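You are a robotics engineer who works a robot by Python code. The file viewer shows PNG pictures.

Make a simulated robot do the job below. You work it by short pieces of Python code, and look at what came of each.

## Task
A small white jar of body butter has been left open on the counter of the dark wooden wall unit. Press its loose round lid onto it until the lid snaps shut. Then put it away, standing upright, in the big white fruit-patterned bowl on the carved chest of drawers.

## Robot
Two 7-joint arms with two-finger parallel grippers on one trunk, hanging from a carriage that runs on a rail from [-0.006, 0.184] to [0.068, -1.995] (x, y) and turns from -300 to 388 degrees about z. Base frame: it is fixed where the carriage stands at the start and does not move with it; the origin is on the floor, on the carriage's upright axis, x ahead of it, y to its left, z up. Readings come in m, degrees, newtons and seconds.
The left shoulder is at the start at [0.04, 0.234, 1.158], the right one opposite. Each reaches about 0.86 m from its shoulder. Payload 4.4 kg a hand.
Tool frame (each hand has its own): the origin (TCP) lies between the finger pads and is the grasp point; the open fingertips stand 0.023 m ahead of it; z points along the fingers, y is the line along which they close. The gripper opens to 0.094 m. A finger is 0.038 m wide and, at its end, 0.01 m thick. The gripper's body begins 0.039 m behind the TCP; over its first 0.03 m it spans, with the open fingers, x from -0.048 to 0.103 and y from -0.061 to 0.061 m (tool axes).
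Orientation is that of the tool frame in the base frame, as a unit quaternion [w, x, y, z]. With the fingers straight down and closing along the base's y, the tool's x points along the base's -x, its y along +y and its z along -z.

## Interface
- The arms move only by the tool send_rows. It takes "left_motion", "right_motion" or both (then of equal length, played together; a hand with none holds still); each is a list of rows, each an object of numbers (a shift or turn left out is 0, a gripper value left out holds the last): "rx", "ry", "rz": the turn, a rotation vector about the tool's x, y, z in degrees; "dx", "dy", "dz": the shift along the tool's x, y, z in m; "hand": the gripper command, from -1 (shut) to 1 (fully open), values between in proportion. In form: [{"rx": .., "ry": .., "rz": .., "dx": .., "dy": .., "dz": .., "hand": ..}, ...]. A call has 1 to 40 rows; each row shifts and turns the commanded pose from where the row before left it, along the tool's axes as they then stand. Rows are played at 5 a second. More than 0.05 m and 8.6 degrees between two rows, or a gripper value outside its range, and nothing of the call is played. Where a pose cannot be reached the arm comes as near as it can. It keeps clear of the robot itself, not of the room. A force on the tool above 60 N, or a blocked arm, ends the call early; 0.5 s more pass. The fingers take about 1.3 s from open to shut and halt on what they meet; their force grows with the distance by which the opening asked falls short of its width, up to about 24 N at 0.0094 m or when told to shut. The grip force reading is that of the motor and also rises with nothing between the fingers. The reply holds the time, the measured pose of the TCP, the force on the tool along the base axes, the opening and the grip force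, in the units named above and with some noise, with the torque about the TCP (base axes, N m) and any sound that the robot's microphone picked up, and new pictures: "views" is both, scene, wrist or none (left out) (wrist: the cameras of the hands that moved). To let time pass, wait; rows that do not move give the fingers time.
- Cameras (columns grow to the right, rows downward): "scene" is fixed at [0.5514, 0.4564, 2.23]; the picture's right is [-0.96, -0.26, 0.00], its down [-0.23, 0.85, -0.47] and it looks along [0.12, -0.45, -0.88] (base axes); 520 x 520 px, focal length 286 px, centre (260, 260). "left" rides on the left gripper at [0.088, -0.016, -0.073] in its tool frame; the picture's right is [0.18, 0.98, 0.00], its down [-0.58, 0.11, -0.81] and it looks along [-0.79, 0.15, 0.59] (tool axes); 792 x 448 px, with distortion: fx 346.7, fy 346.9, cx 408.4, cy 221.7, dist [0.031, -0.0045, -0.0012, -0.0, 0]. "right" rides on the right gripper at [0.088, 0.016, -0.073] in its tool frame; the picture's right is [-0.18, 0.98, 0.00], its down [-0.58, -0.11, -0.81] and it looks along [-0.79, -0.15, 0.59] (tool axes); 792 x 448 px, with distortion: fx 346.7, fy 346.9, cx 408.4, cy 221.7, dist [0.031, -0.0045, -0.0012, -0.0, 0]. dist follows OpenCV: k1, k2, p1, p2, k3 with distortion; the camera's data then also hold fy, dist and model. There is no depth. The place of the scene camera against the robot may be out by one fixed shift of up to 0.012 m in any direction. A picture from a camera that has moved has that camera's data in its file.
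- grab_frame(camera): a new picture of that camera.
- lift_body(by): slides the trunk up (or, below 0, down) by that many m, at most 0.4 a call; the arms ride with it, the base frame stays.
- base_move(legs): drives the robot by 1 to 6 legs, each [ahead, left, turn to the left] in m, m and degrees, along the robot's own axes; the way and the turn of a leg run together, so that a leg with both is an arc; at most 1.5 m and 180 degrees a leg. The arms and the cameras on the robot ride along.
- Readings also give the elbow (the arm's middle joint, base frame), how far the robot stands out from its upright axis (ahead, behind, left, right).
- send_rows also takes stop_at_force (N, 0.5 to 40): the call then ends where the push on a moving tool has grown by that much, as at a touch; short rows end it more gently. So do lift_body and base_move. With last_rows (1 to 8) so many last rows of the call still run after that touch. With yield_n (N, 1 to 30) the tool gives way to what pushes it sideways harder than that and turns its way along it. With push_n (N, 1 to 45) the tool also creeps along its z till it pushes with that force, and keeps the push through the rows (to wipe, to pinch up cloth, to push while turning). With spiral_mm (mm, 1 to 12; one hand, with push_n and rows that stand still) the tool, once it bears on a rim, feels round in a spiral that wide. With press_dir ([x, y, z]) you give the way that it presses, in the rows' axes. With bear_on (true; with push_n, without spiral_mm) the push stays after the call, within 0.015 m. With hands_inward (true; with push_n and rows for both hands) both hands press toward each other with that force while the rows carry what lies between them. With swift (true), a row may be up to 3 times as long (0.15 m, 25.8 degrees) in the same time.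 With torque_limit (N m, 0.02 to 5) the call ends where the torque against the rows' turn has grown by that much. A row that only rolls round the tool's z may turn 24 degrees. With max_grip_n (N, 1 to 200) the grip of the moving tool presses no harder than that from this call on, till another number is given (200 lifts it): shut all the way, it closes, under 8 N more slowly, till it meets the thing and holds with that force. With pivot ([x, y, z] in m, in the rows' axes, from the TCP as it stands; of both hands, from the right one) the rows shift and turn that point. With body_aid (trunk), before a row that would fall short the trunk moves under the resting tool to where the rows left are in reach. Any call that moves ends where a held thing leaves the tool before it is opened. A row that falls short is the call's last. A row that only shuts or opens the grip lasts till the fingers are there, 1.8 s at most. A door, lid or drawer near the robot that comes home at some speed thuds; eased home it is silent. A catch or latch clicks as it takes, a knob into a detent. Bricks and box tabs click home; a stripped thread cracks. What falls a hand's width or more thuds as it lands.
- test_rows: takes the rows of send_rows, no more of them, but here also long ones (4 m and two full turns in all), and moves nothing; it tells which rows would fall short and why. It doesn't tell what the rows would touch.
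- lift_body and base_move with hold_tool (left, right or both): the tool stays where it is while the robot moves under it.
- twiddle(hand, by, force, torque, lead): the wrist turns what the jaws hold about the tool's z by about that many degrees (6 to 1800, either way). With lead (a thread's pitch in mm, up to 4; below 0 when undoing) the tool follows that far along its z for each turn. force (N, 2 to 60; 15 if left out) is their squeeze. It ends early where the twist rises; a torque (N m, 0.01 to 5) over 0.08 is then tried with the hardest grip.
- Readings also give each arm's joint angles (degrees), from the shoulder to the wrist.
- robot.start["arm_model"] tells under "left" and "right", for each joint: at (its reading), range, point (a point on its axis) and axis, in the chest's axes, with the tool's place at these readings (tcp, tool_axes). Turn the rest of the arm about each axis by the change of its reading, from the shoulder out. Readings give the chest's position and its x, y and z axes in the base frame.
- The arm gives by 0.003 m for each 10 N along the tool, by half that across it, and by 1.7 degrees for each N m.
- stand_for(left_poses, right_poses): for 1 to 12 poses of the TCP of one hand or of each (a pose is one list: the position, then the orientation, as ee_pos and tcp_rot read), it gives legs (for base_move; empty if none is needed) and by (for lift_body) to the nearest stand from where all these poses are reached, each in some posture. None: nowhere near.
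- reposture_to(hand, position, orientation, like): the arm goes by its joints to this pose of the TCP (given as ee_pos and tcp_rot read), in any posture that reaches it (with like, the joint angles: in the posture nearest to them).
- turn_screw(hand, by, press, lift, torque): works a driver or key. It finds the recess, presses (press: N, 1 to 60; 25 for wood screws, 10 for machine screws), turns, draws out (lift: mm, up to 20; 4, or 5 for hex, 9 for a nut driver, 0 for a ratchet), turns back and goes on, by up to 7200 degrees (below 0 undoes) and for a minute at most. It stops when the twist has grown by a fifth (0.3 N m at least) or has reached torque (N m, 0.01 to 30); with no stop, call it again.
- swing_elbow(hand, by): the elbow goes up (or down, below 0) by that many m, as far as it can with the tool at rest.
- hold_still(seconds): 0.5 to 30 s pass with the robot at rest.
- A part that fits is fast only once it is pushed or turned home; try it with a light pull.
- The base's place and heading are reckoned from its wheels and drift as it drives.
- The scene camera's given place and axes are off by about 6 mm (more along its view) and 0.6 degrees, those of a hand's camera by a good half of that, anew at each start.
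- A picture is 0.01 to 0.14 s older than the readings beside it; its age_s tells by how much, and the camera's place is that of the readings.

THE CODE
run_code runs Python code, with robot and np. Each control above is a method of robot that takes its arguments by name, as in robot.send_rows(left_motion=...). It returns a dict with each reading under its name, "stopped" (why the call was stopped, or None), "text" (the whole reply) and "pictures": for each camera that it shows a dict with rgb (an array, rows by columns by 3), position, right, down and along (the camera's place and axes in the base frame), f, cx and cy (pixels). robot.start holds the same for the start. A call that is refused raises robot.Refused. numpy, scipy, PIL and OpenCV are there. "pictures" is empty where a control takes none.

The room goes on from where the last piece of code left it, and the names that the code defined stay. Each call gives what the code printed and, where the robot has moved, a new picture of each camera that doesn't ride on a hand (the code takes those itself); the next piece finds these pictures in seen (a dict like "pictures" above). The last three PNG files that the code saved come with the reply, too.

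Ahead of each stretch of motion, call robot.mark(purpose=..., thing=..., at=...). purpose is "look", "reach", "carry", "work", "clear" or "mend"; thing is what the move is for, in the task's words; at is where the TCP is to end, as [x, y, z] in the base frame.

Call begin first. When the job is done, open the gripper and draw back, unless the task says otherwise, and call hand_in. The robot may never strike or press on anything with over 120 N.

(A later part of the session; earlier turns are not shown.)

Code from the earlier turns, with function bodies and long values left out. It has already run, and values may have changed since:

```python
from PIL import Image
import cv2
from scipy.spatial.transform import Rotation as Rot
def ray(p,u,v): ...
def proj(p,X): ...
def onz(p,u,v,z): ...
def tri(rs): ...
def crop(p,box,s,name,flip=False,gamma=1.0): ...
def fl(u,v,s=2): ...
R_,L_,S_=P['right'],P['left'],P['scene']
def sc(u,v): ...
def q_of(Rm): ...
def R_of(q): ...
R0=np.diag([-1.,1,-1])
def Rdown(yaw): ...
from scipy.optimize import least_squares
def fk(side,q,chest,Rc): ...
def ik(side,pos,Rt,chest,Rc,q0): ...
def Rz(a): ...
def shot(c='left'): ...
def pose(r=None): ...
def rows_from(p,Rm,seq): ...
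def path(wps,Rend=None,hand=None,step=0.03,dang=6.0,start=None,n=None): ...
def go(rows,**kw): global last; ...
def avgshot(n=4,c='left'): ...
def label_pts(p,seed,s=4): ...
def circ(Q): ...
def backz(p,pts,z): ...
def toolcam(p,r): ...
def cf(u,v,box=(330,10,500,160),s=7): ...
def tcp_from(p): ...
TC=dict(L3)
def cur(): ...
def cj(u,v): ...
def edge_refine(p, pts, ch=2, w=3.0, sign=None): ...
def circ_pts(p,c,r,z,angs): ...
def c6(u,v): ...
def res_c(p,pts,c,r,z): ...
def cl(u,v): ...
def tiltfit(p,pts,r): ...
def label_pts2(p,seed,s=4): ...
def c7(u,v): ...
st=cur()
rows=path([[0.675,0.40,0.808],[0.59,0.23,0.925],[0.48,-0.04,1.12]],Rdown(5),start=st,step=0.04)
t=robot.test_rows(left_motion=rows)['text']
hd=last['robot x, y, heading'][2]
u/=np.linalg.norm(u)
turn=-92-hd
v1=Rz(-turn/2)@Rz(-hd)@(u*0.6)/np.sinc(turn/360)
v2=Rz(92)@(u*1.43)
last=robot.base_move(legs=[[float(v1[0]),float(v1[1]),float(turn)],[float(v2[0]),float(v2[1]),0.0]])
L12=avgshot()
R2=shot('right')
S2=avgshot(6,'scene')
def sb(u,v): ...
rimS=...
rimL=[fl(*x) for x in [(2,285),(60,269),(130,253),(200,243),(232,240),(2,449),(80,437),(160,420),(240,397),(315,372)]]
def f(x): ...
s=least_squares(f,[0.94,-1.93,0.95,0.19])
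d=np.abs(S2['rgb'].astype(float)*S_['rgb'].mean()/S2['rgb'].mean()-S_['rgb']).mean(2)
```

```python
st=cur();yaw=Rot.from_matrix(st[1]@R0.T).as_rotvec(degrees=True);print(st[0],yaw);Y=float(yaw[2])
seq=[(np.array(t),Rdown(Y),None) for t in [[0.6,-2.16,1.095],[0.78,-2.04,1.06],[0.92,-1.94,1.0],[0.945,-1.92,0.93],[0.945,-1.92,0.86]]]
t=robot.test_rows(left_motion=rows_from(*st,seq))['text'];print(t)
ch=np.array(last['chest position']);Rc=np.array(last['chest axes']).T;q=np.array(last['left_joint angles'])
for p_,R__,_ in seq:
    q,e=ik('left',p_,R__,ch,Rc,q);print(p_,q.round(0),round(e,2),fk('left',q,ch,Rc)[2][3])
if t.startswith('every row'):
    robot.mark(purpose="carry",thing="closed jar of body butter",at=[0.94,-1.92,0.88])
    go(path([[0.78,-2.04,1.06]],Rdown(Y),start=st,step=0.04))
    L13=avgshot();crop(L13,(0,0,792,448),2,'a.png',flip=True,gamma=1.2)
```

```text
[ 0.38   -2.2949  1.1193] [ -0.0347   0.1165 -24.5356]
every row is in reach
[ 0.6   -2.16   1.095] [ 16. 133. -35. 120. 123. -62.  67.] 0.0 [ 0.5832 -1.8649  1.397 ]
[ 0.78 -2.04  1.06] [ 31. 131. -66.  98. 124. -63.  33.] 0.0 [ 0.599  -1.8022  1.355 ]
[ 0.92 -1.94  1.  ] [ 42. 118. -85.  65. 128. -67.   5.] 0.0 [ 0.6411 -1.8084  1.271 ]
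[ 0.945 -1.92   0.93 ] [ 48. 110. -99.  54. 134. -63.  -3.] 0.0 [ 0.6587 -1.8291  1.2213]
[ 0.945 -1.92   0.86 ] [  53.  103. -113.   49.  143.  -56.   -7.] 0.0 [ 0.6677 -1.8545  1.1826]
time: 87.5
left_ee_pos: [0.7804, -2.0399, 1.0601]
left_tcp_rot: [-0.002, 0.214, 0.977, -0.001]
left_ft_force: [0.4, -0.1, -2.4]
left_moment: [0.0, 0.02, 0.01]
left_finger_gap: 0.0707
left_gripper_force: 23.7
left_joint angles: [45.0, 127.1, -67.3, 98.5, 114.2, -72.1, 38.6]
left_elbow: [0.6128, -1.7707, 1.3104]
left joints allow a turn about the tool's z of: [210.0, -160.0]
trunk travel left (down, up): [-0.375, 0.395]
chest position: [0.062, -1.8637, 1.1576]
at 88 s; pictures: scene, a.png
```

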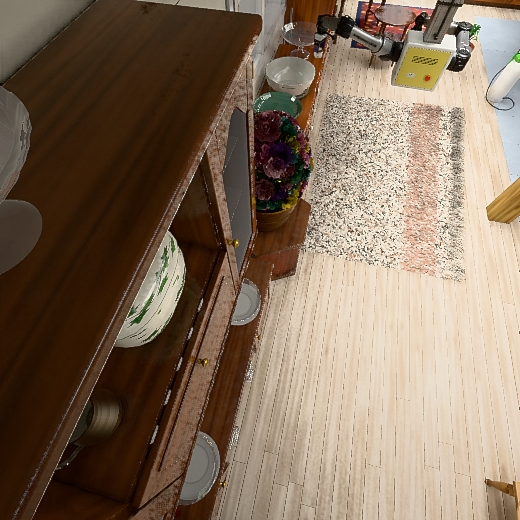

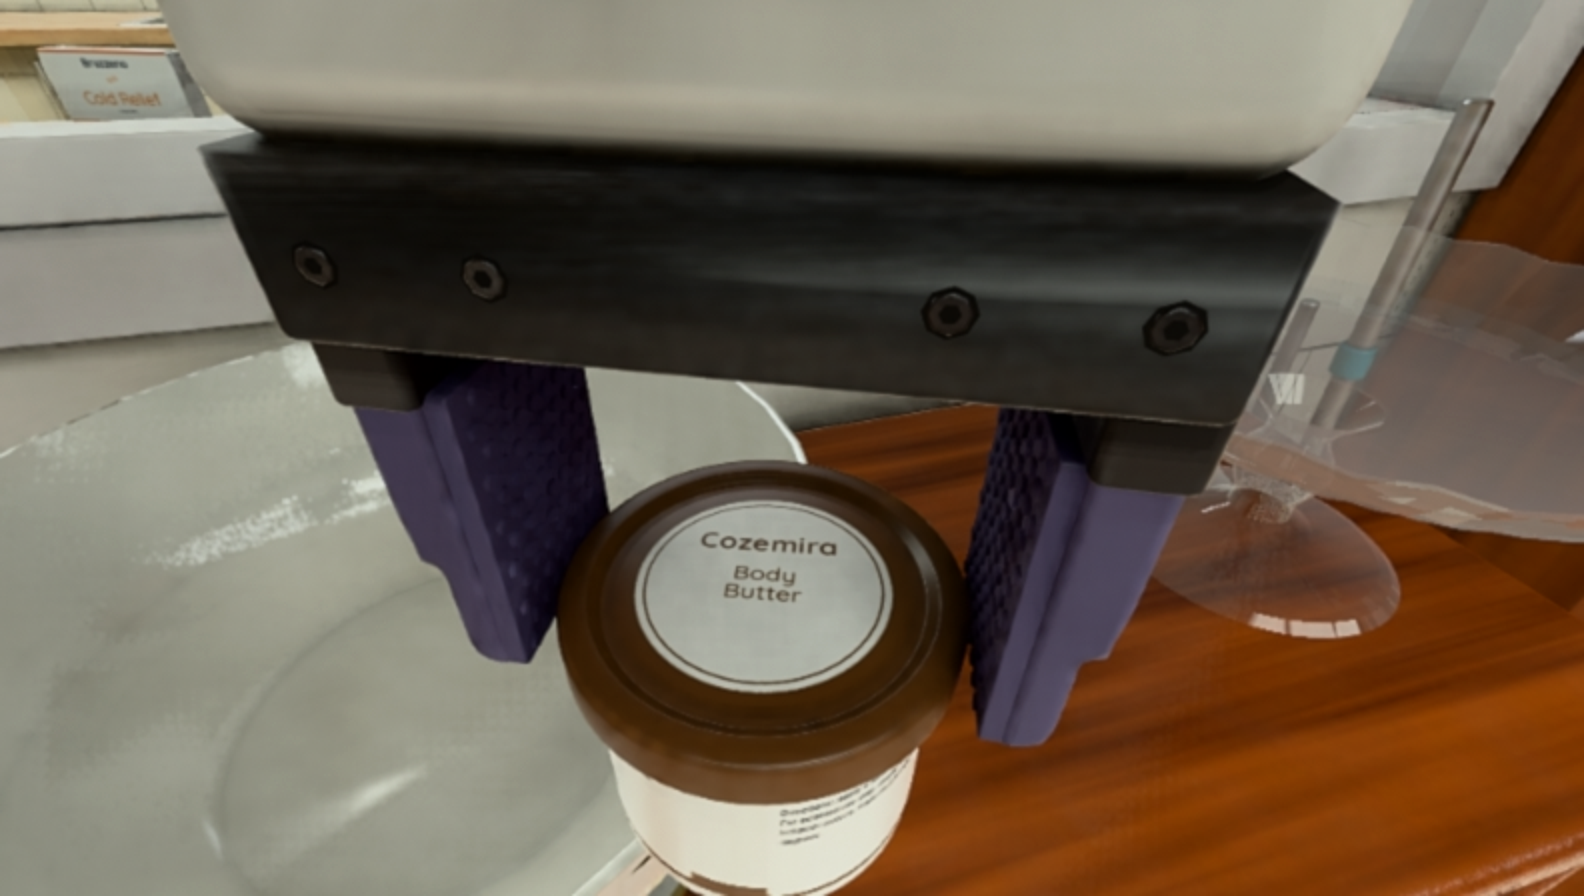

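```python
rim13=[fl(*x) for x in [(2,457),(60,428),(130,394),(200,369),(280,346),(742,384),(772,410),(795,438),(806,460),(632,848),(605,872),(578,893)]]
def f(x): return np.r_[res_c(L13,rim13,x[:2],x[3],x[2]),res_c(L12,rimL,x[:2],x[3],x[2])]
s=least_squares(f,[0.94,-1.93,0.95,0.19]);print(s.x,s.fun.round(0));bowl=s.x
ring=[fl(*x) for x in [(430,578),(370,603),(310,645),(260,700),(228,760),(217,820),(230,870),(252,893)]]
for z in (0.78,0.79,0.80,0.81,0.82,0.83): print(z,circ(backz(L13,ring,z)))
print('stand foot',tri([ray(L13,*fl(1275,553)),ray(L12,*fl(768,388))]))
print('window sill',tri([ray(L13,*fl(40,48)),ray(L12,*fl(5,70))]))
a=L13['rgb'][0:290,440:792].astype(float).mean(2);a=np.clip((a-np.percentile(a,25))/(np.percentile(a,97)-np.percentile(a,25)),0,1)
Image.fromarray((a*255).astype(np.uint8)).resize((352*4,290*4),Image.BICUBIC).rotate(180).save('a.png')
```

```text
[ 0.9716 -1.9022  0.922   0.2006] [ 0.  0.  4.  4.  3. -1.  0.  2.  2.  2.  2.  2. -0. -2. -1. -4. -5.  0.
 -3. -4. -4.  2.]
0.78 (array([ 0.9672, -1.9012]), np.float64(0.10950348580933603), np.float64(0.00039770480594989116))
0.79 (array([ 0.9595, -1.9044]), np.float64(0.10640052503266798), np.float64(0.0003864351883258465))
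0.8 (array([ 0.9518, -1.9077]), np.float64(0.10329756425597583), np.float64(0.00037516557070190186))
0.81 (array([ 0.9441, -1.911 ]), np.float64(0.10019460347932162), np.float64(0.00036389595307789046))
0.82 (array([ 0.9364, -1.9143]), np.float64(0.0970916427026152), np.float64(0.00035262633545395013))
0.83 (array([ 0.9287, -1.9176]), np.float64(0.09398868192587502), np.float64(0.0003413567178300717))
stand foot (array([ 0.946 , -2.4382,  0.7894]), [np.float64(0.0034092094969945985), np.float64(0.003409209496995148)])
window sill (array([ 1.3576, -1.6704,  1.0631]), [np.float64(0.0007256111294468279), np.float64(0.0007256111294470246)])
at 88 s; pictures: a.png
```

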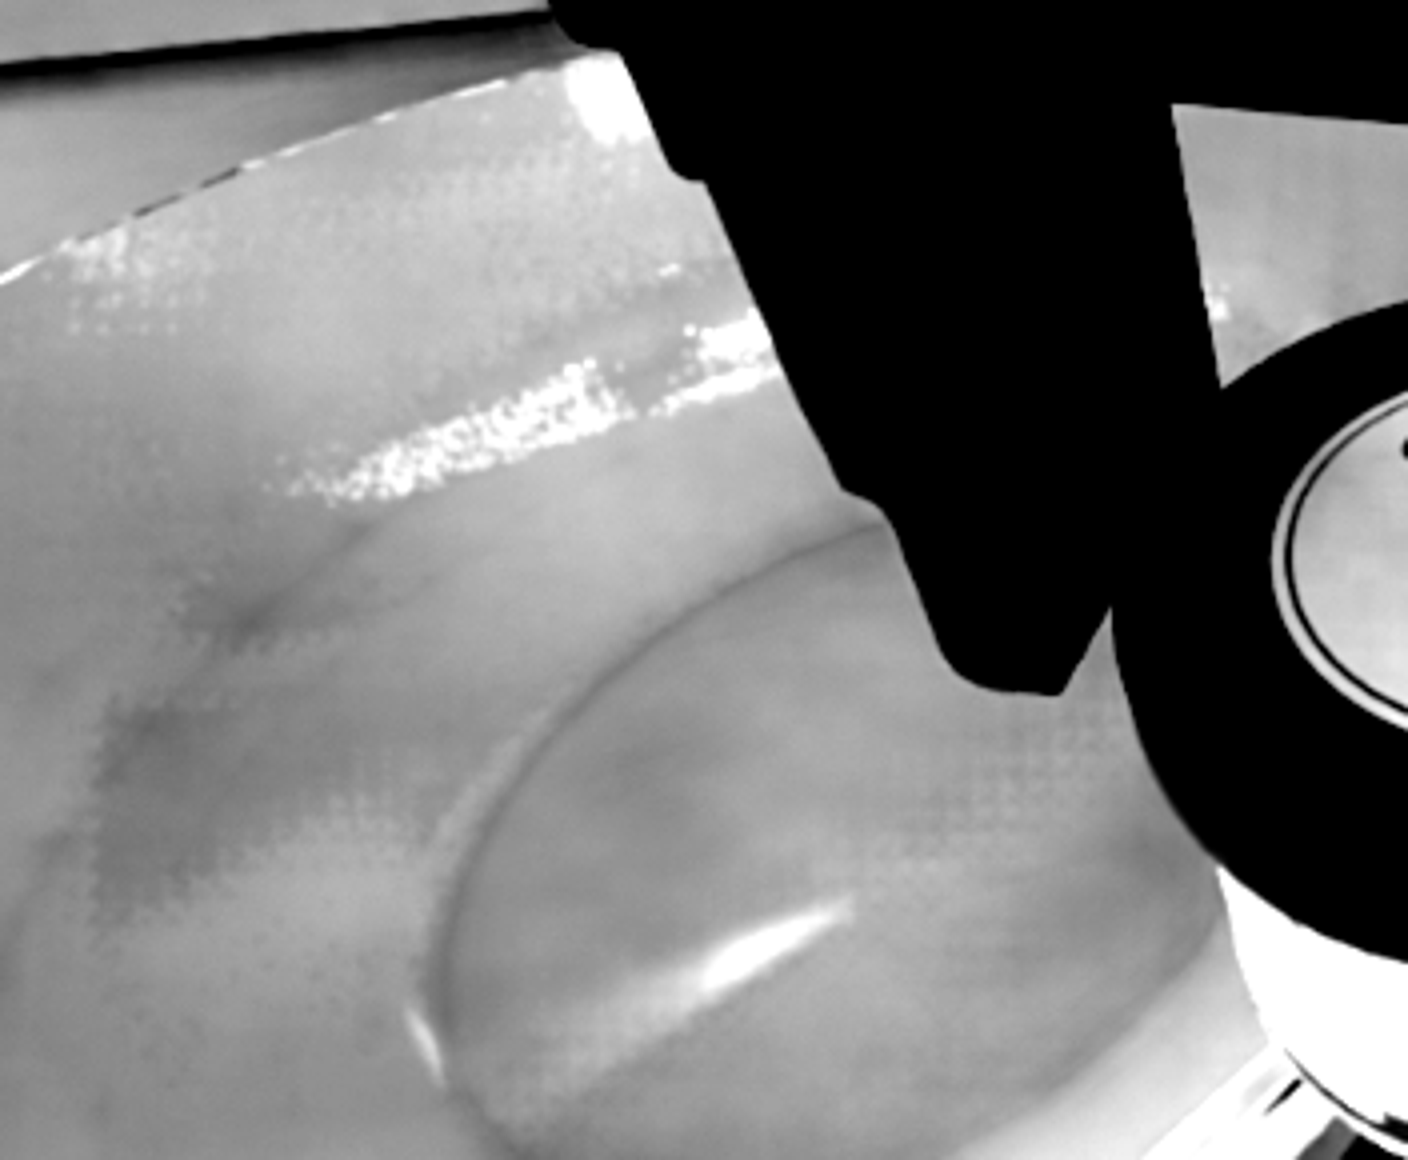

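```python
ring=[cf(u,v,(440,0,792,290),4) for u,v in [(880,524),(780,558),(660,632),(560,730),(485,835),(447,940),(445,1040),(480,1120),(1215,930),(1150,1005),(1050,1095),(970,1152)]]
for z in (0.77,0.78,0.79,0.80,0.81): print(z,circ(backz(L13,ring,z)))
st=cur()
rows=path([[0.88,-1.965,1.025],[0.945,-1.915,0.96],[0.956,-1.907,0.895]],Rdown(Y),start=st,step=0.03)
t=robot.test_rows(left_motion=rows+[dict(dz=0.025),dict(dz=0.03)])['text'];print(t)
if t.startswith('every row'):
    robot.mark(purpose="carry",thing="closed jar of body butter",at=[0.956,-1.907,0.86])
    go(rows)
    L14=avgshot();crop(L14,(0,0,792,448),2,'a.png',flip=True,gamma=1.2)
```

```text
0.77 (array([ 0.9743, -1.8969]), np.float64(0.10999881259587067), np.float64(0.0007762619186514135))
0.78 (array([ 0.9666, -1.9002]), np.float64(0.10696770726118161), np.float64(0.0007548714000883944))
0.79 (array([ 0.9589, -1.9035]), np.float64(0.10393660192648031), np.float64(0.0007334808815253693))
0.8 (array([ 0.9513, -1.9068]), np.float64(0.10090549659176569), np.float64(0.0007120903629623793))
0.81 (array([ 0.9436, -1.9102]), np.float64(0.0978743912570728), np.float64(0.0006906998443994069))
every row is in reach
time: 90.6
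left_ee_pos: [0.9549, -1.9079, 0.8967]
left_tcp_rot: [0.0, 0.214, 0.977, 0.0]
left_ft_force: [-0.2, 0.5, -1.2]
left_moment: [-0.02, 0.01, 0.02]
left_finger_gap: 0.0707
left_gripper_force: 23.6
left_joint angles: [67.1, 107.8, -111.1, 48.4, 126.5, -64.6, -3.6]
left_elbow: [0.6627, -1.8225, 1.1809]
left joints allow a turn about the tool's z of: [170.0, -190.0]
trunk travel left (down, up): [-0.375, 0.395]
chest position: [0.0621, -1.8638, 1.1576]
at 91 s; pictures: scene, a.png
```

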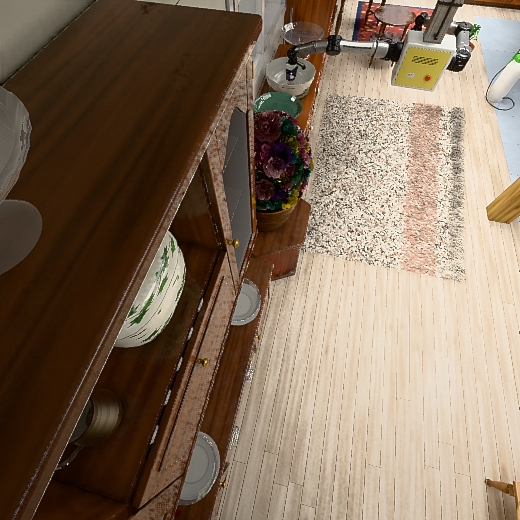

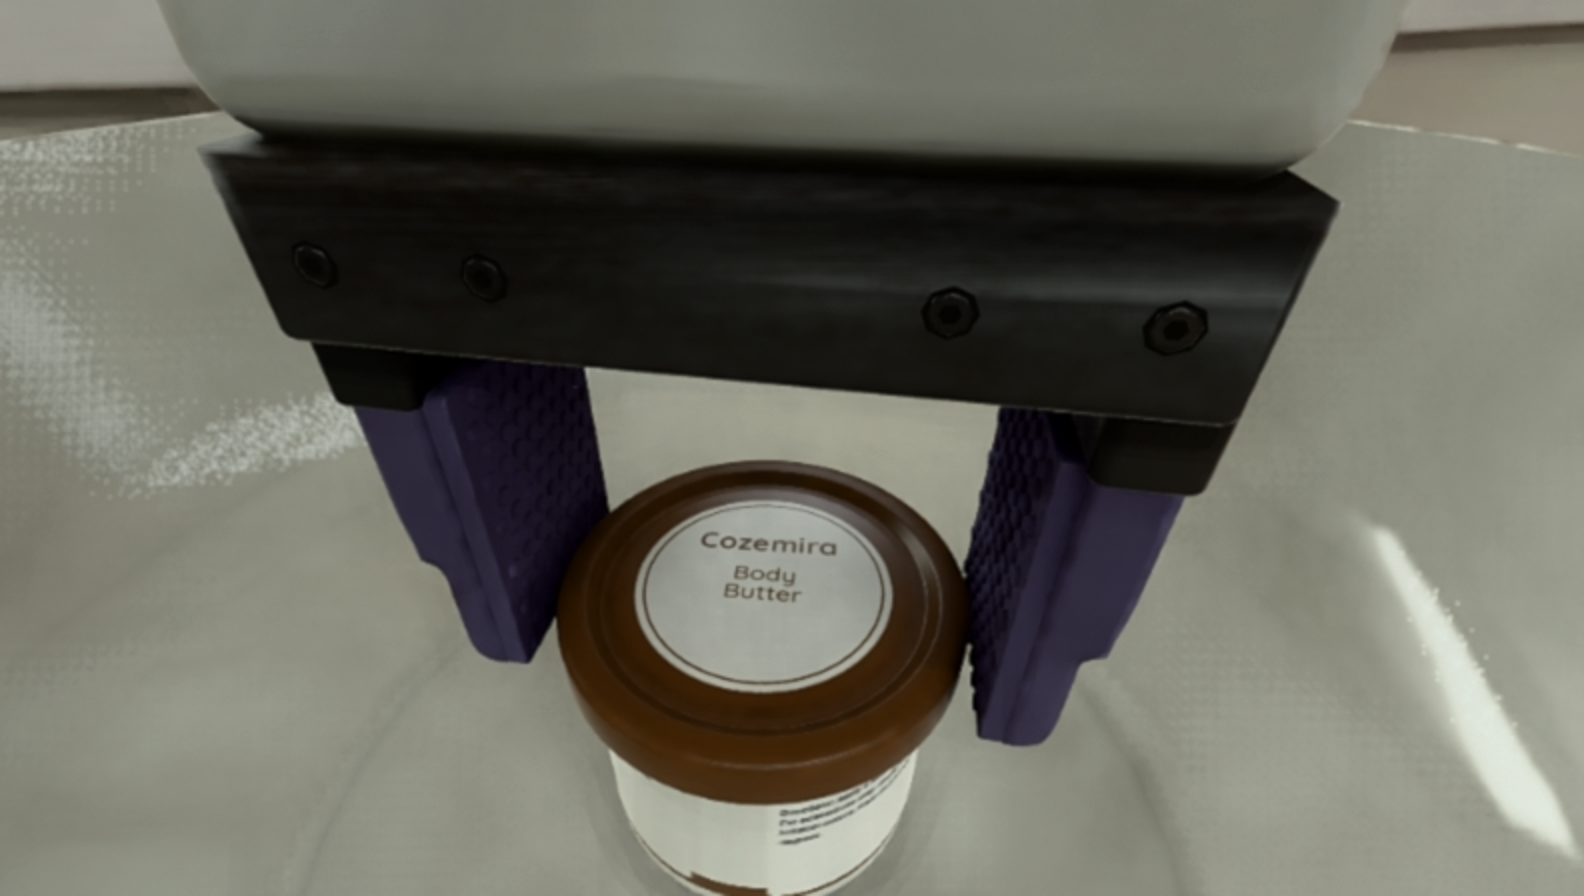

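```python
robot.mark(purpose="carry",thing="closed jar of body butter",at=[0.956,-1.907,0.86])
go([dict(dz=0.005)]*4+[dict(dz=0.003)]*12,stop_at_force=3)
L15=avgshot();crop(L15,(0,0,792,448),2,'a.png',flip=True,gamma=1.2);print(tcp_from(L15)[0])
```

```text
time: 93.4
left_ee_pos: [0.9542, -1.9093, 0.8592]
left_tcp_rot: [0.0, 0.214, 0.977, 0.0]
left_ft_force: [-1.2, 0.9, -1.5]
left_moment: [-0.01, -0.01, -0.01]
left_finger_gap: 0.0707
left_gripper_force: 24.2
left_joint angles: [72.6, 104.3, -122.8, 45.2, 132.3, -60.7, -6.2]
left_elbow: [0.668, -1.8392, 1.1618]
left joints allow a turn about the tool's z of: [170.0, -190.0]
trunk travel left (down, up): [-0.375, 0.395]
chest position: [0.0621, -1.8638, 1.1575]
stopped in row 12 (left hand): the force on the tool changed by as much as was asked; the commanded pose now lies on the row's line, as far along as the tool got
[ 0.9555 -1.9085  0.8601]
at 93 s; pictures: scene, a.png
```

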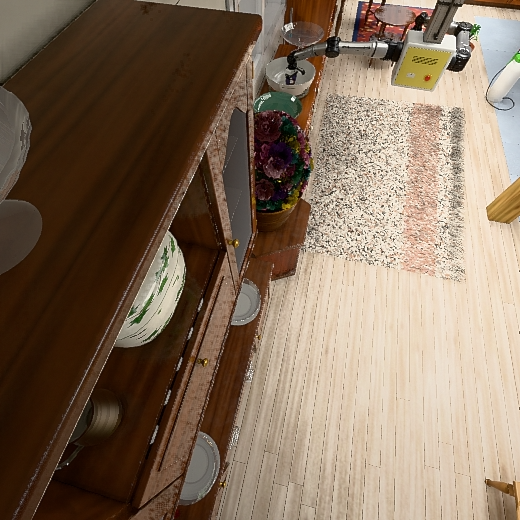

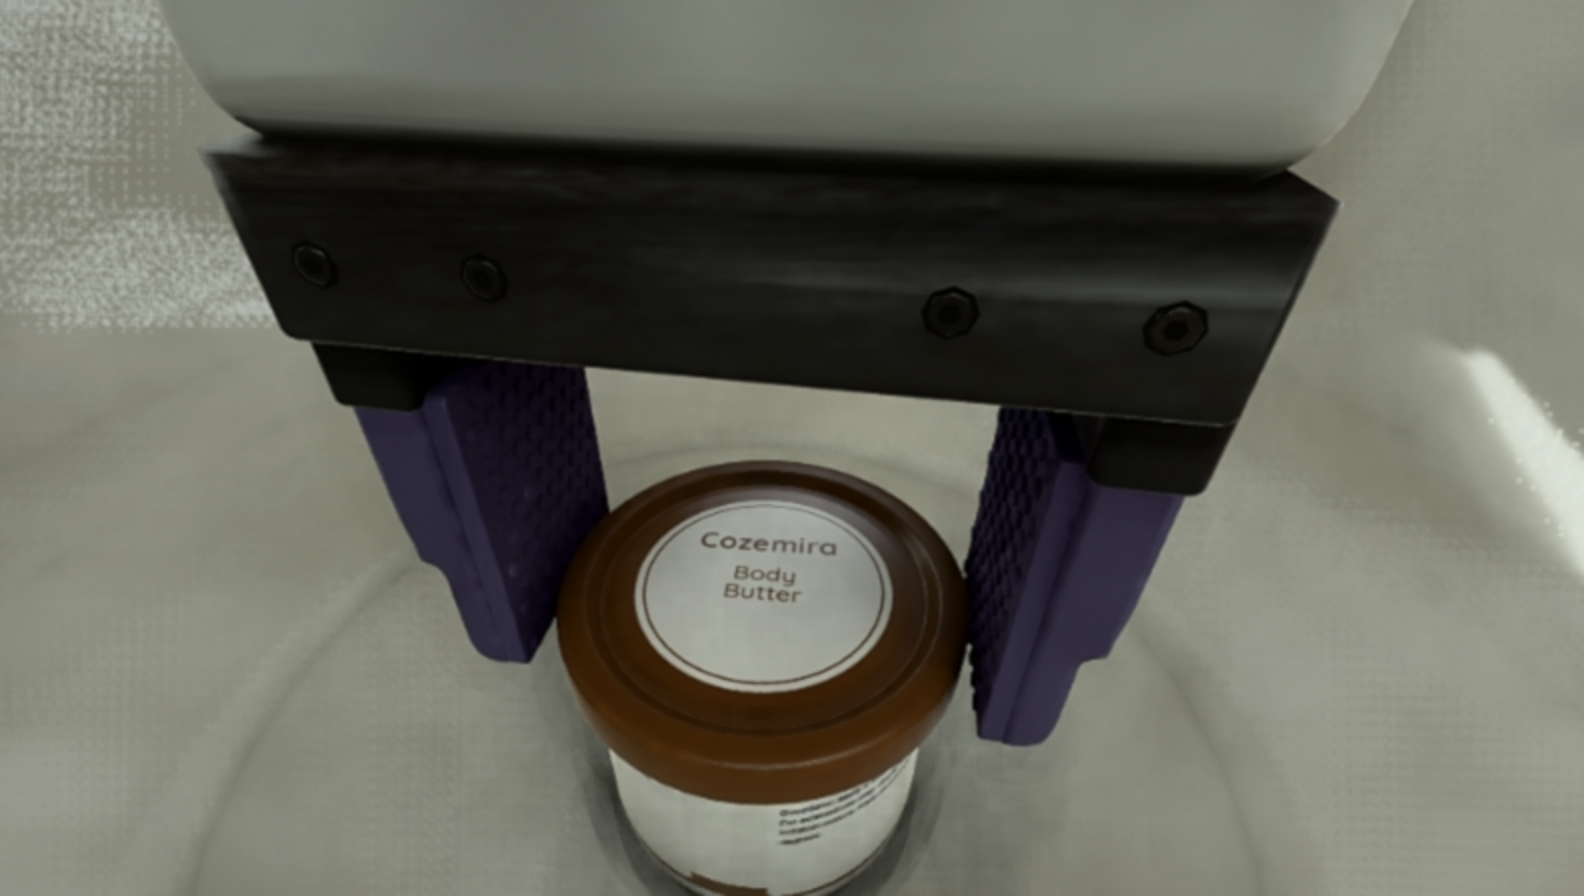

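```python
robot.mark(purpose="clear",thing="closed jar of body butter",at=[0.955,-1.908,0.859])
go([dict(dz=0.0012),dict(hand=1)])
L16=avgshot();crop(L16,(0,0,792,448),2,'a.png',flip=True,gamma=1.2)
print(tiltfit(TC,label_pts(L16,(409,135)),0.0221))
```

```text
time: 94.4
left_ee_pos: [0.9543, -1.9081, 0.8575]
left_tcp_rot: [0.001, 0.214, 0.977, 0.0]
left_ft_force: [-0.5, -0.7, 0.2]
left_moment: [0.01, 0.01, 0.01]
left_finger_gap: 0.0937
left_gripper_force: 0.0
left_joint angles: [72.8, 104.3, -123.3, 45.3, 132.6, -60.4, -6.3]
left_elbow: [0.6689, -1.8396, 1.1617]
left joints allow a turn about the tool's z of: [170.0, -190.0]
trunk travel left (down, up): [-0.375, 0.395]
chest position: [0.0622, -1.8638, 1.1576]
(array([ 0.0051, -0.0001,  0.0154]), array([-3.1908, -3.7838]), np.float64(0.5654908236938034))
at 94 s; pictures: scene, a.png
```

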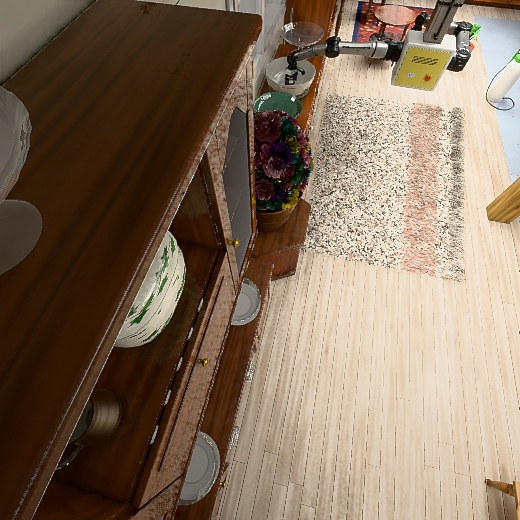

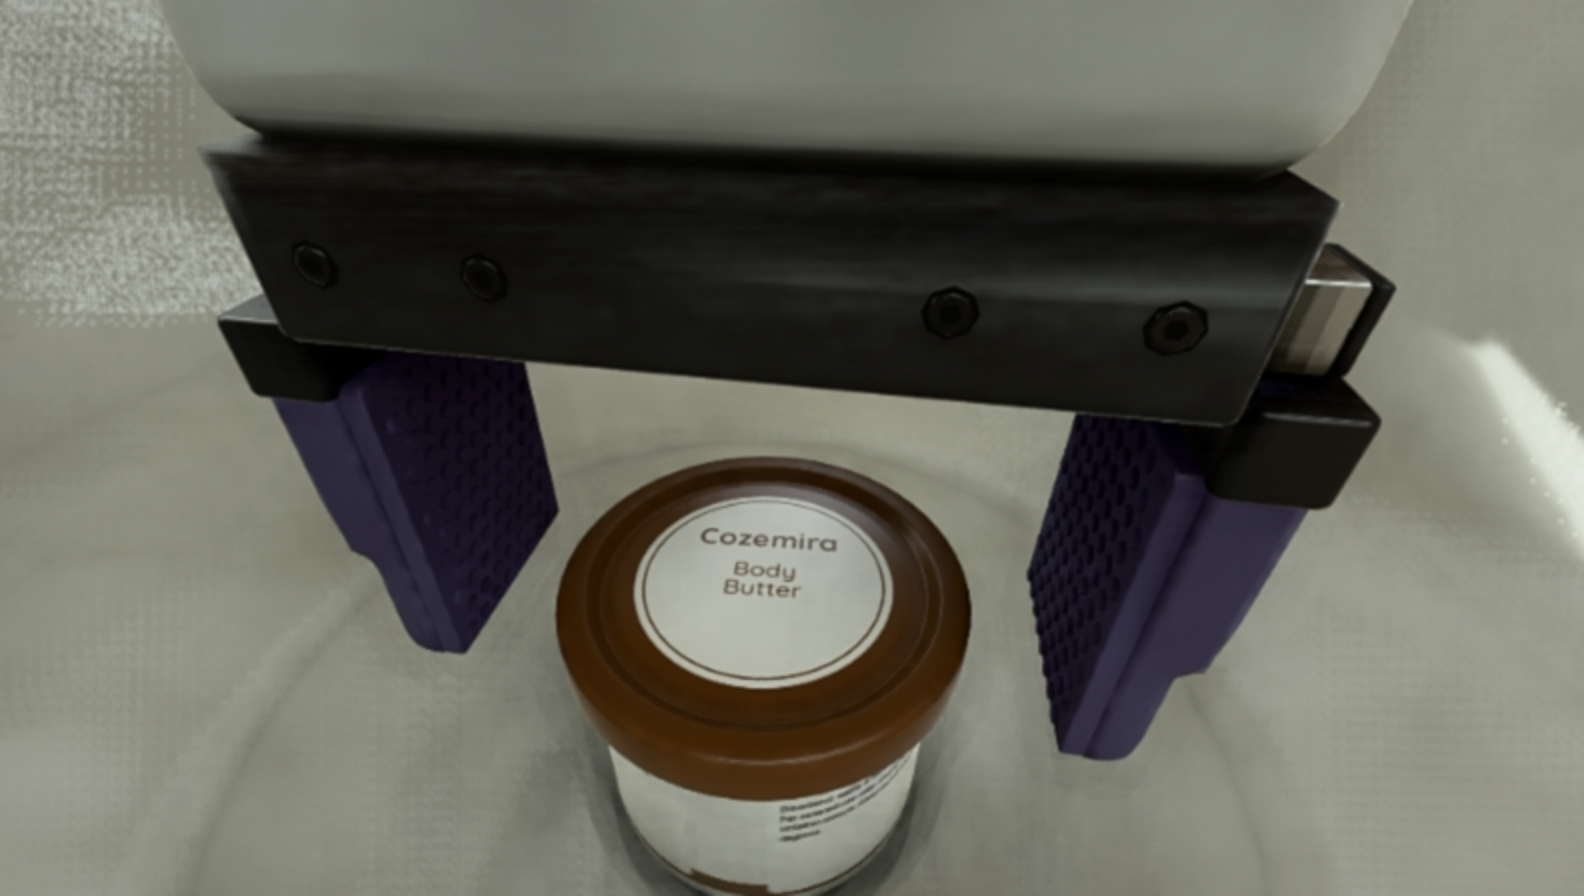

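```python
st=cur()
robot.mark(purpose="clear",thing="big white fruit-patterned bowl",at=[0.75,-1.89,1.08])
go(path([[0.948,-1.908,0.925],[0.88,-1.902,1.02],[0.75,-1.89,1.08]],Rdown(Y),start=st,step=0.035))
L17=avgshot();crop(L17,(0,0,792,448),2,'a.png',flip=True,gamma=1.1)
S3=avgshot(6,'scene');crop(S3,(235,0,335,130),9,'b.png',gamma=0.8)
```

```text
time: 97.6
left_ee_pos: [0.7503, -1.8898, 1.079]
left_tcp_rot: [0.0, 0.214, 0.977, 0.0]
left_ft_force: [0.7, -0.9, 0.2]
left_moment: [0.01, -0.01, -0.03]
left_finger_gap: 0.0937
left_gripper_force: 0.1
left_joint angles: [55.6, 146.7, -80.5, 108.8, 114.4, -71.7, 26.3]
left_elbow: [0.532, -1.6675, 1.3308]
left joints allow a turn about the tool's z of: [200.0, -140.0]
trunk travel left (down, up): [-0.375, 0.395]
chest position: [0.0623, -1.864, 1.158]
at 98 s; pictures: scene, a.png, b.png
```

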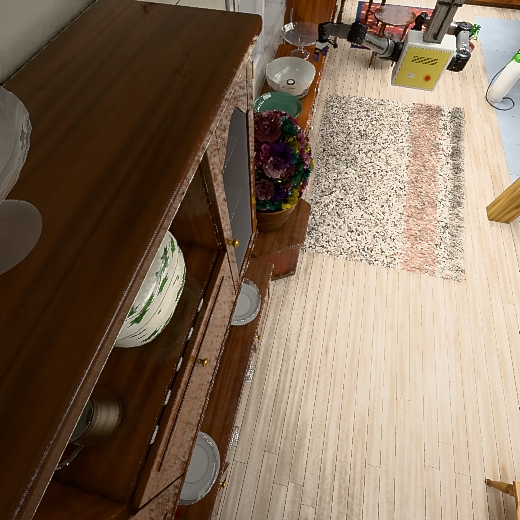

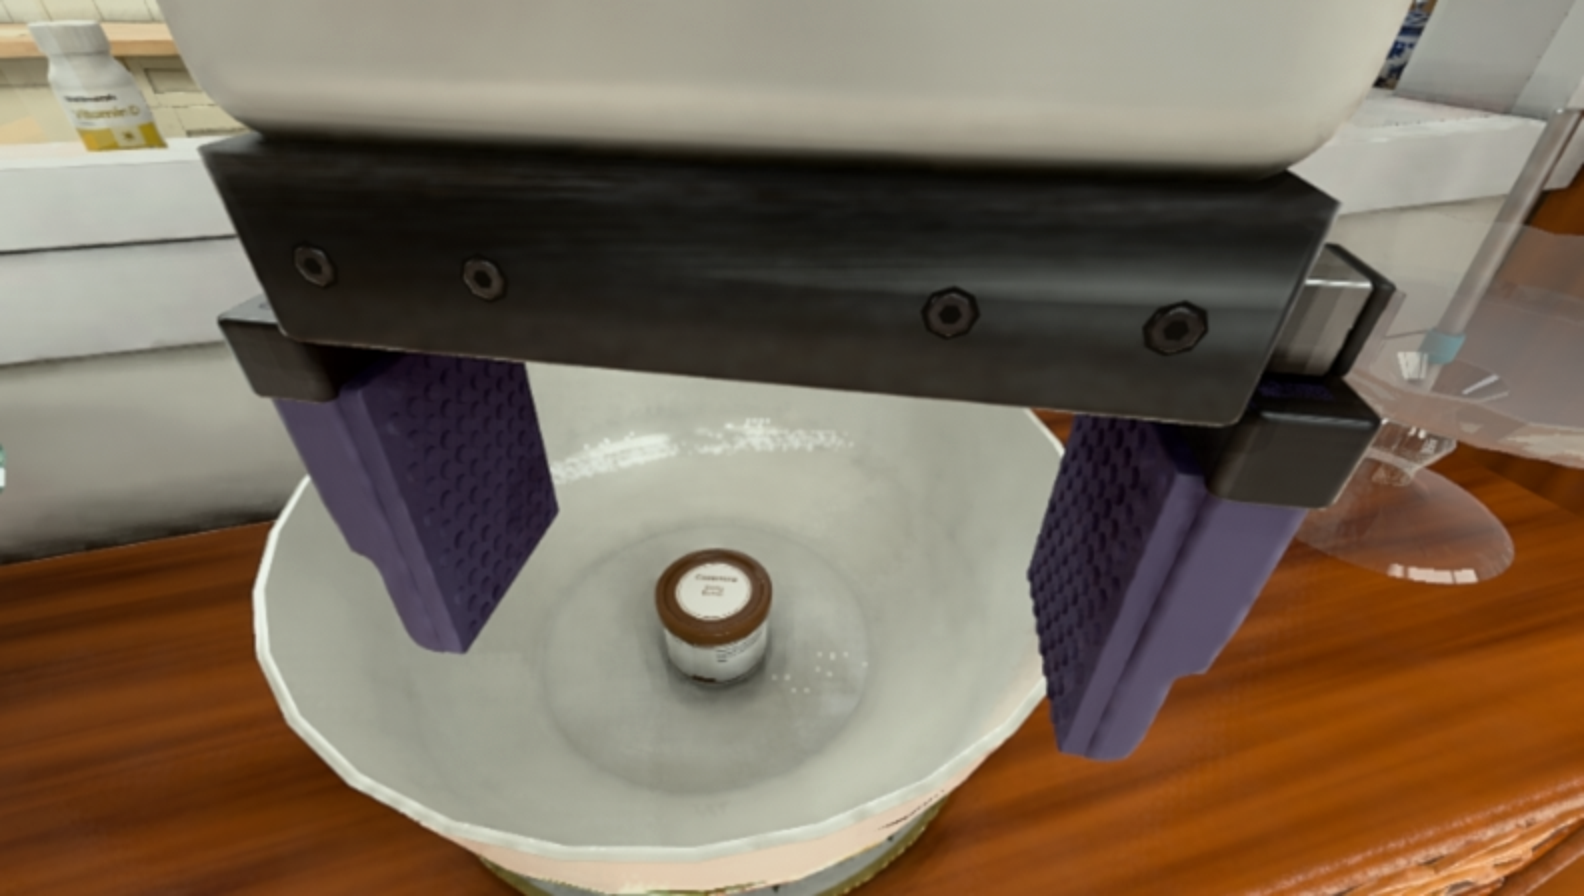

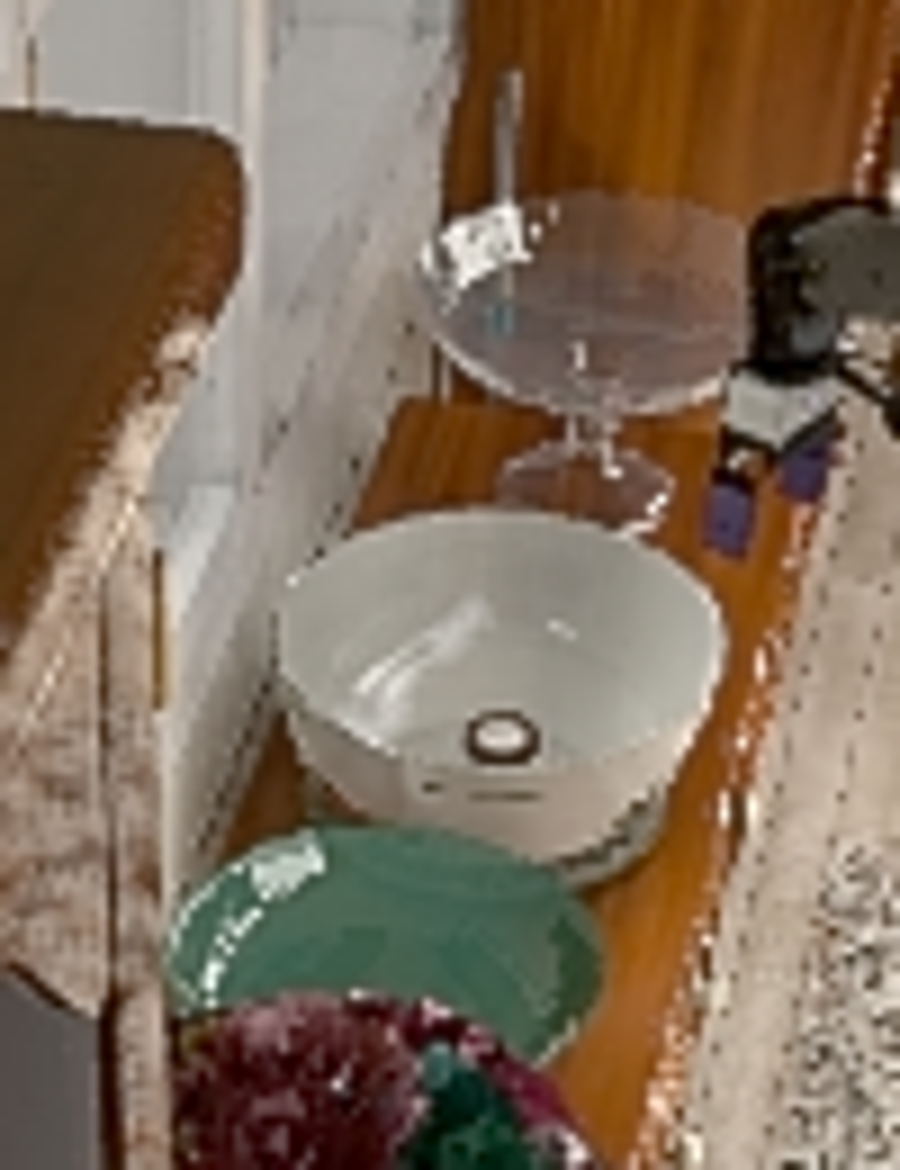

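Request:
hand_in()

```text
Handed in.
```

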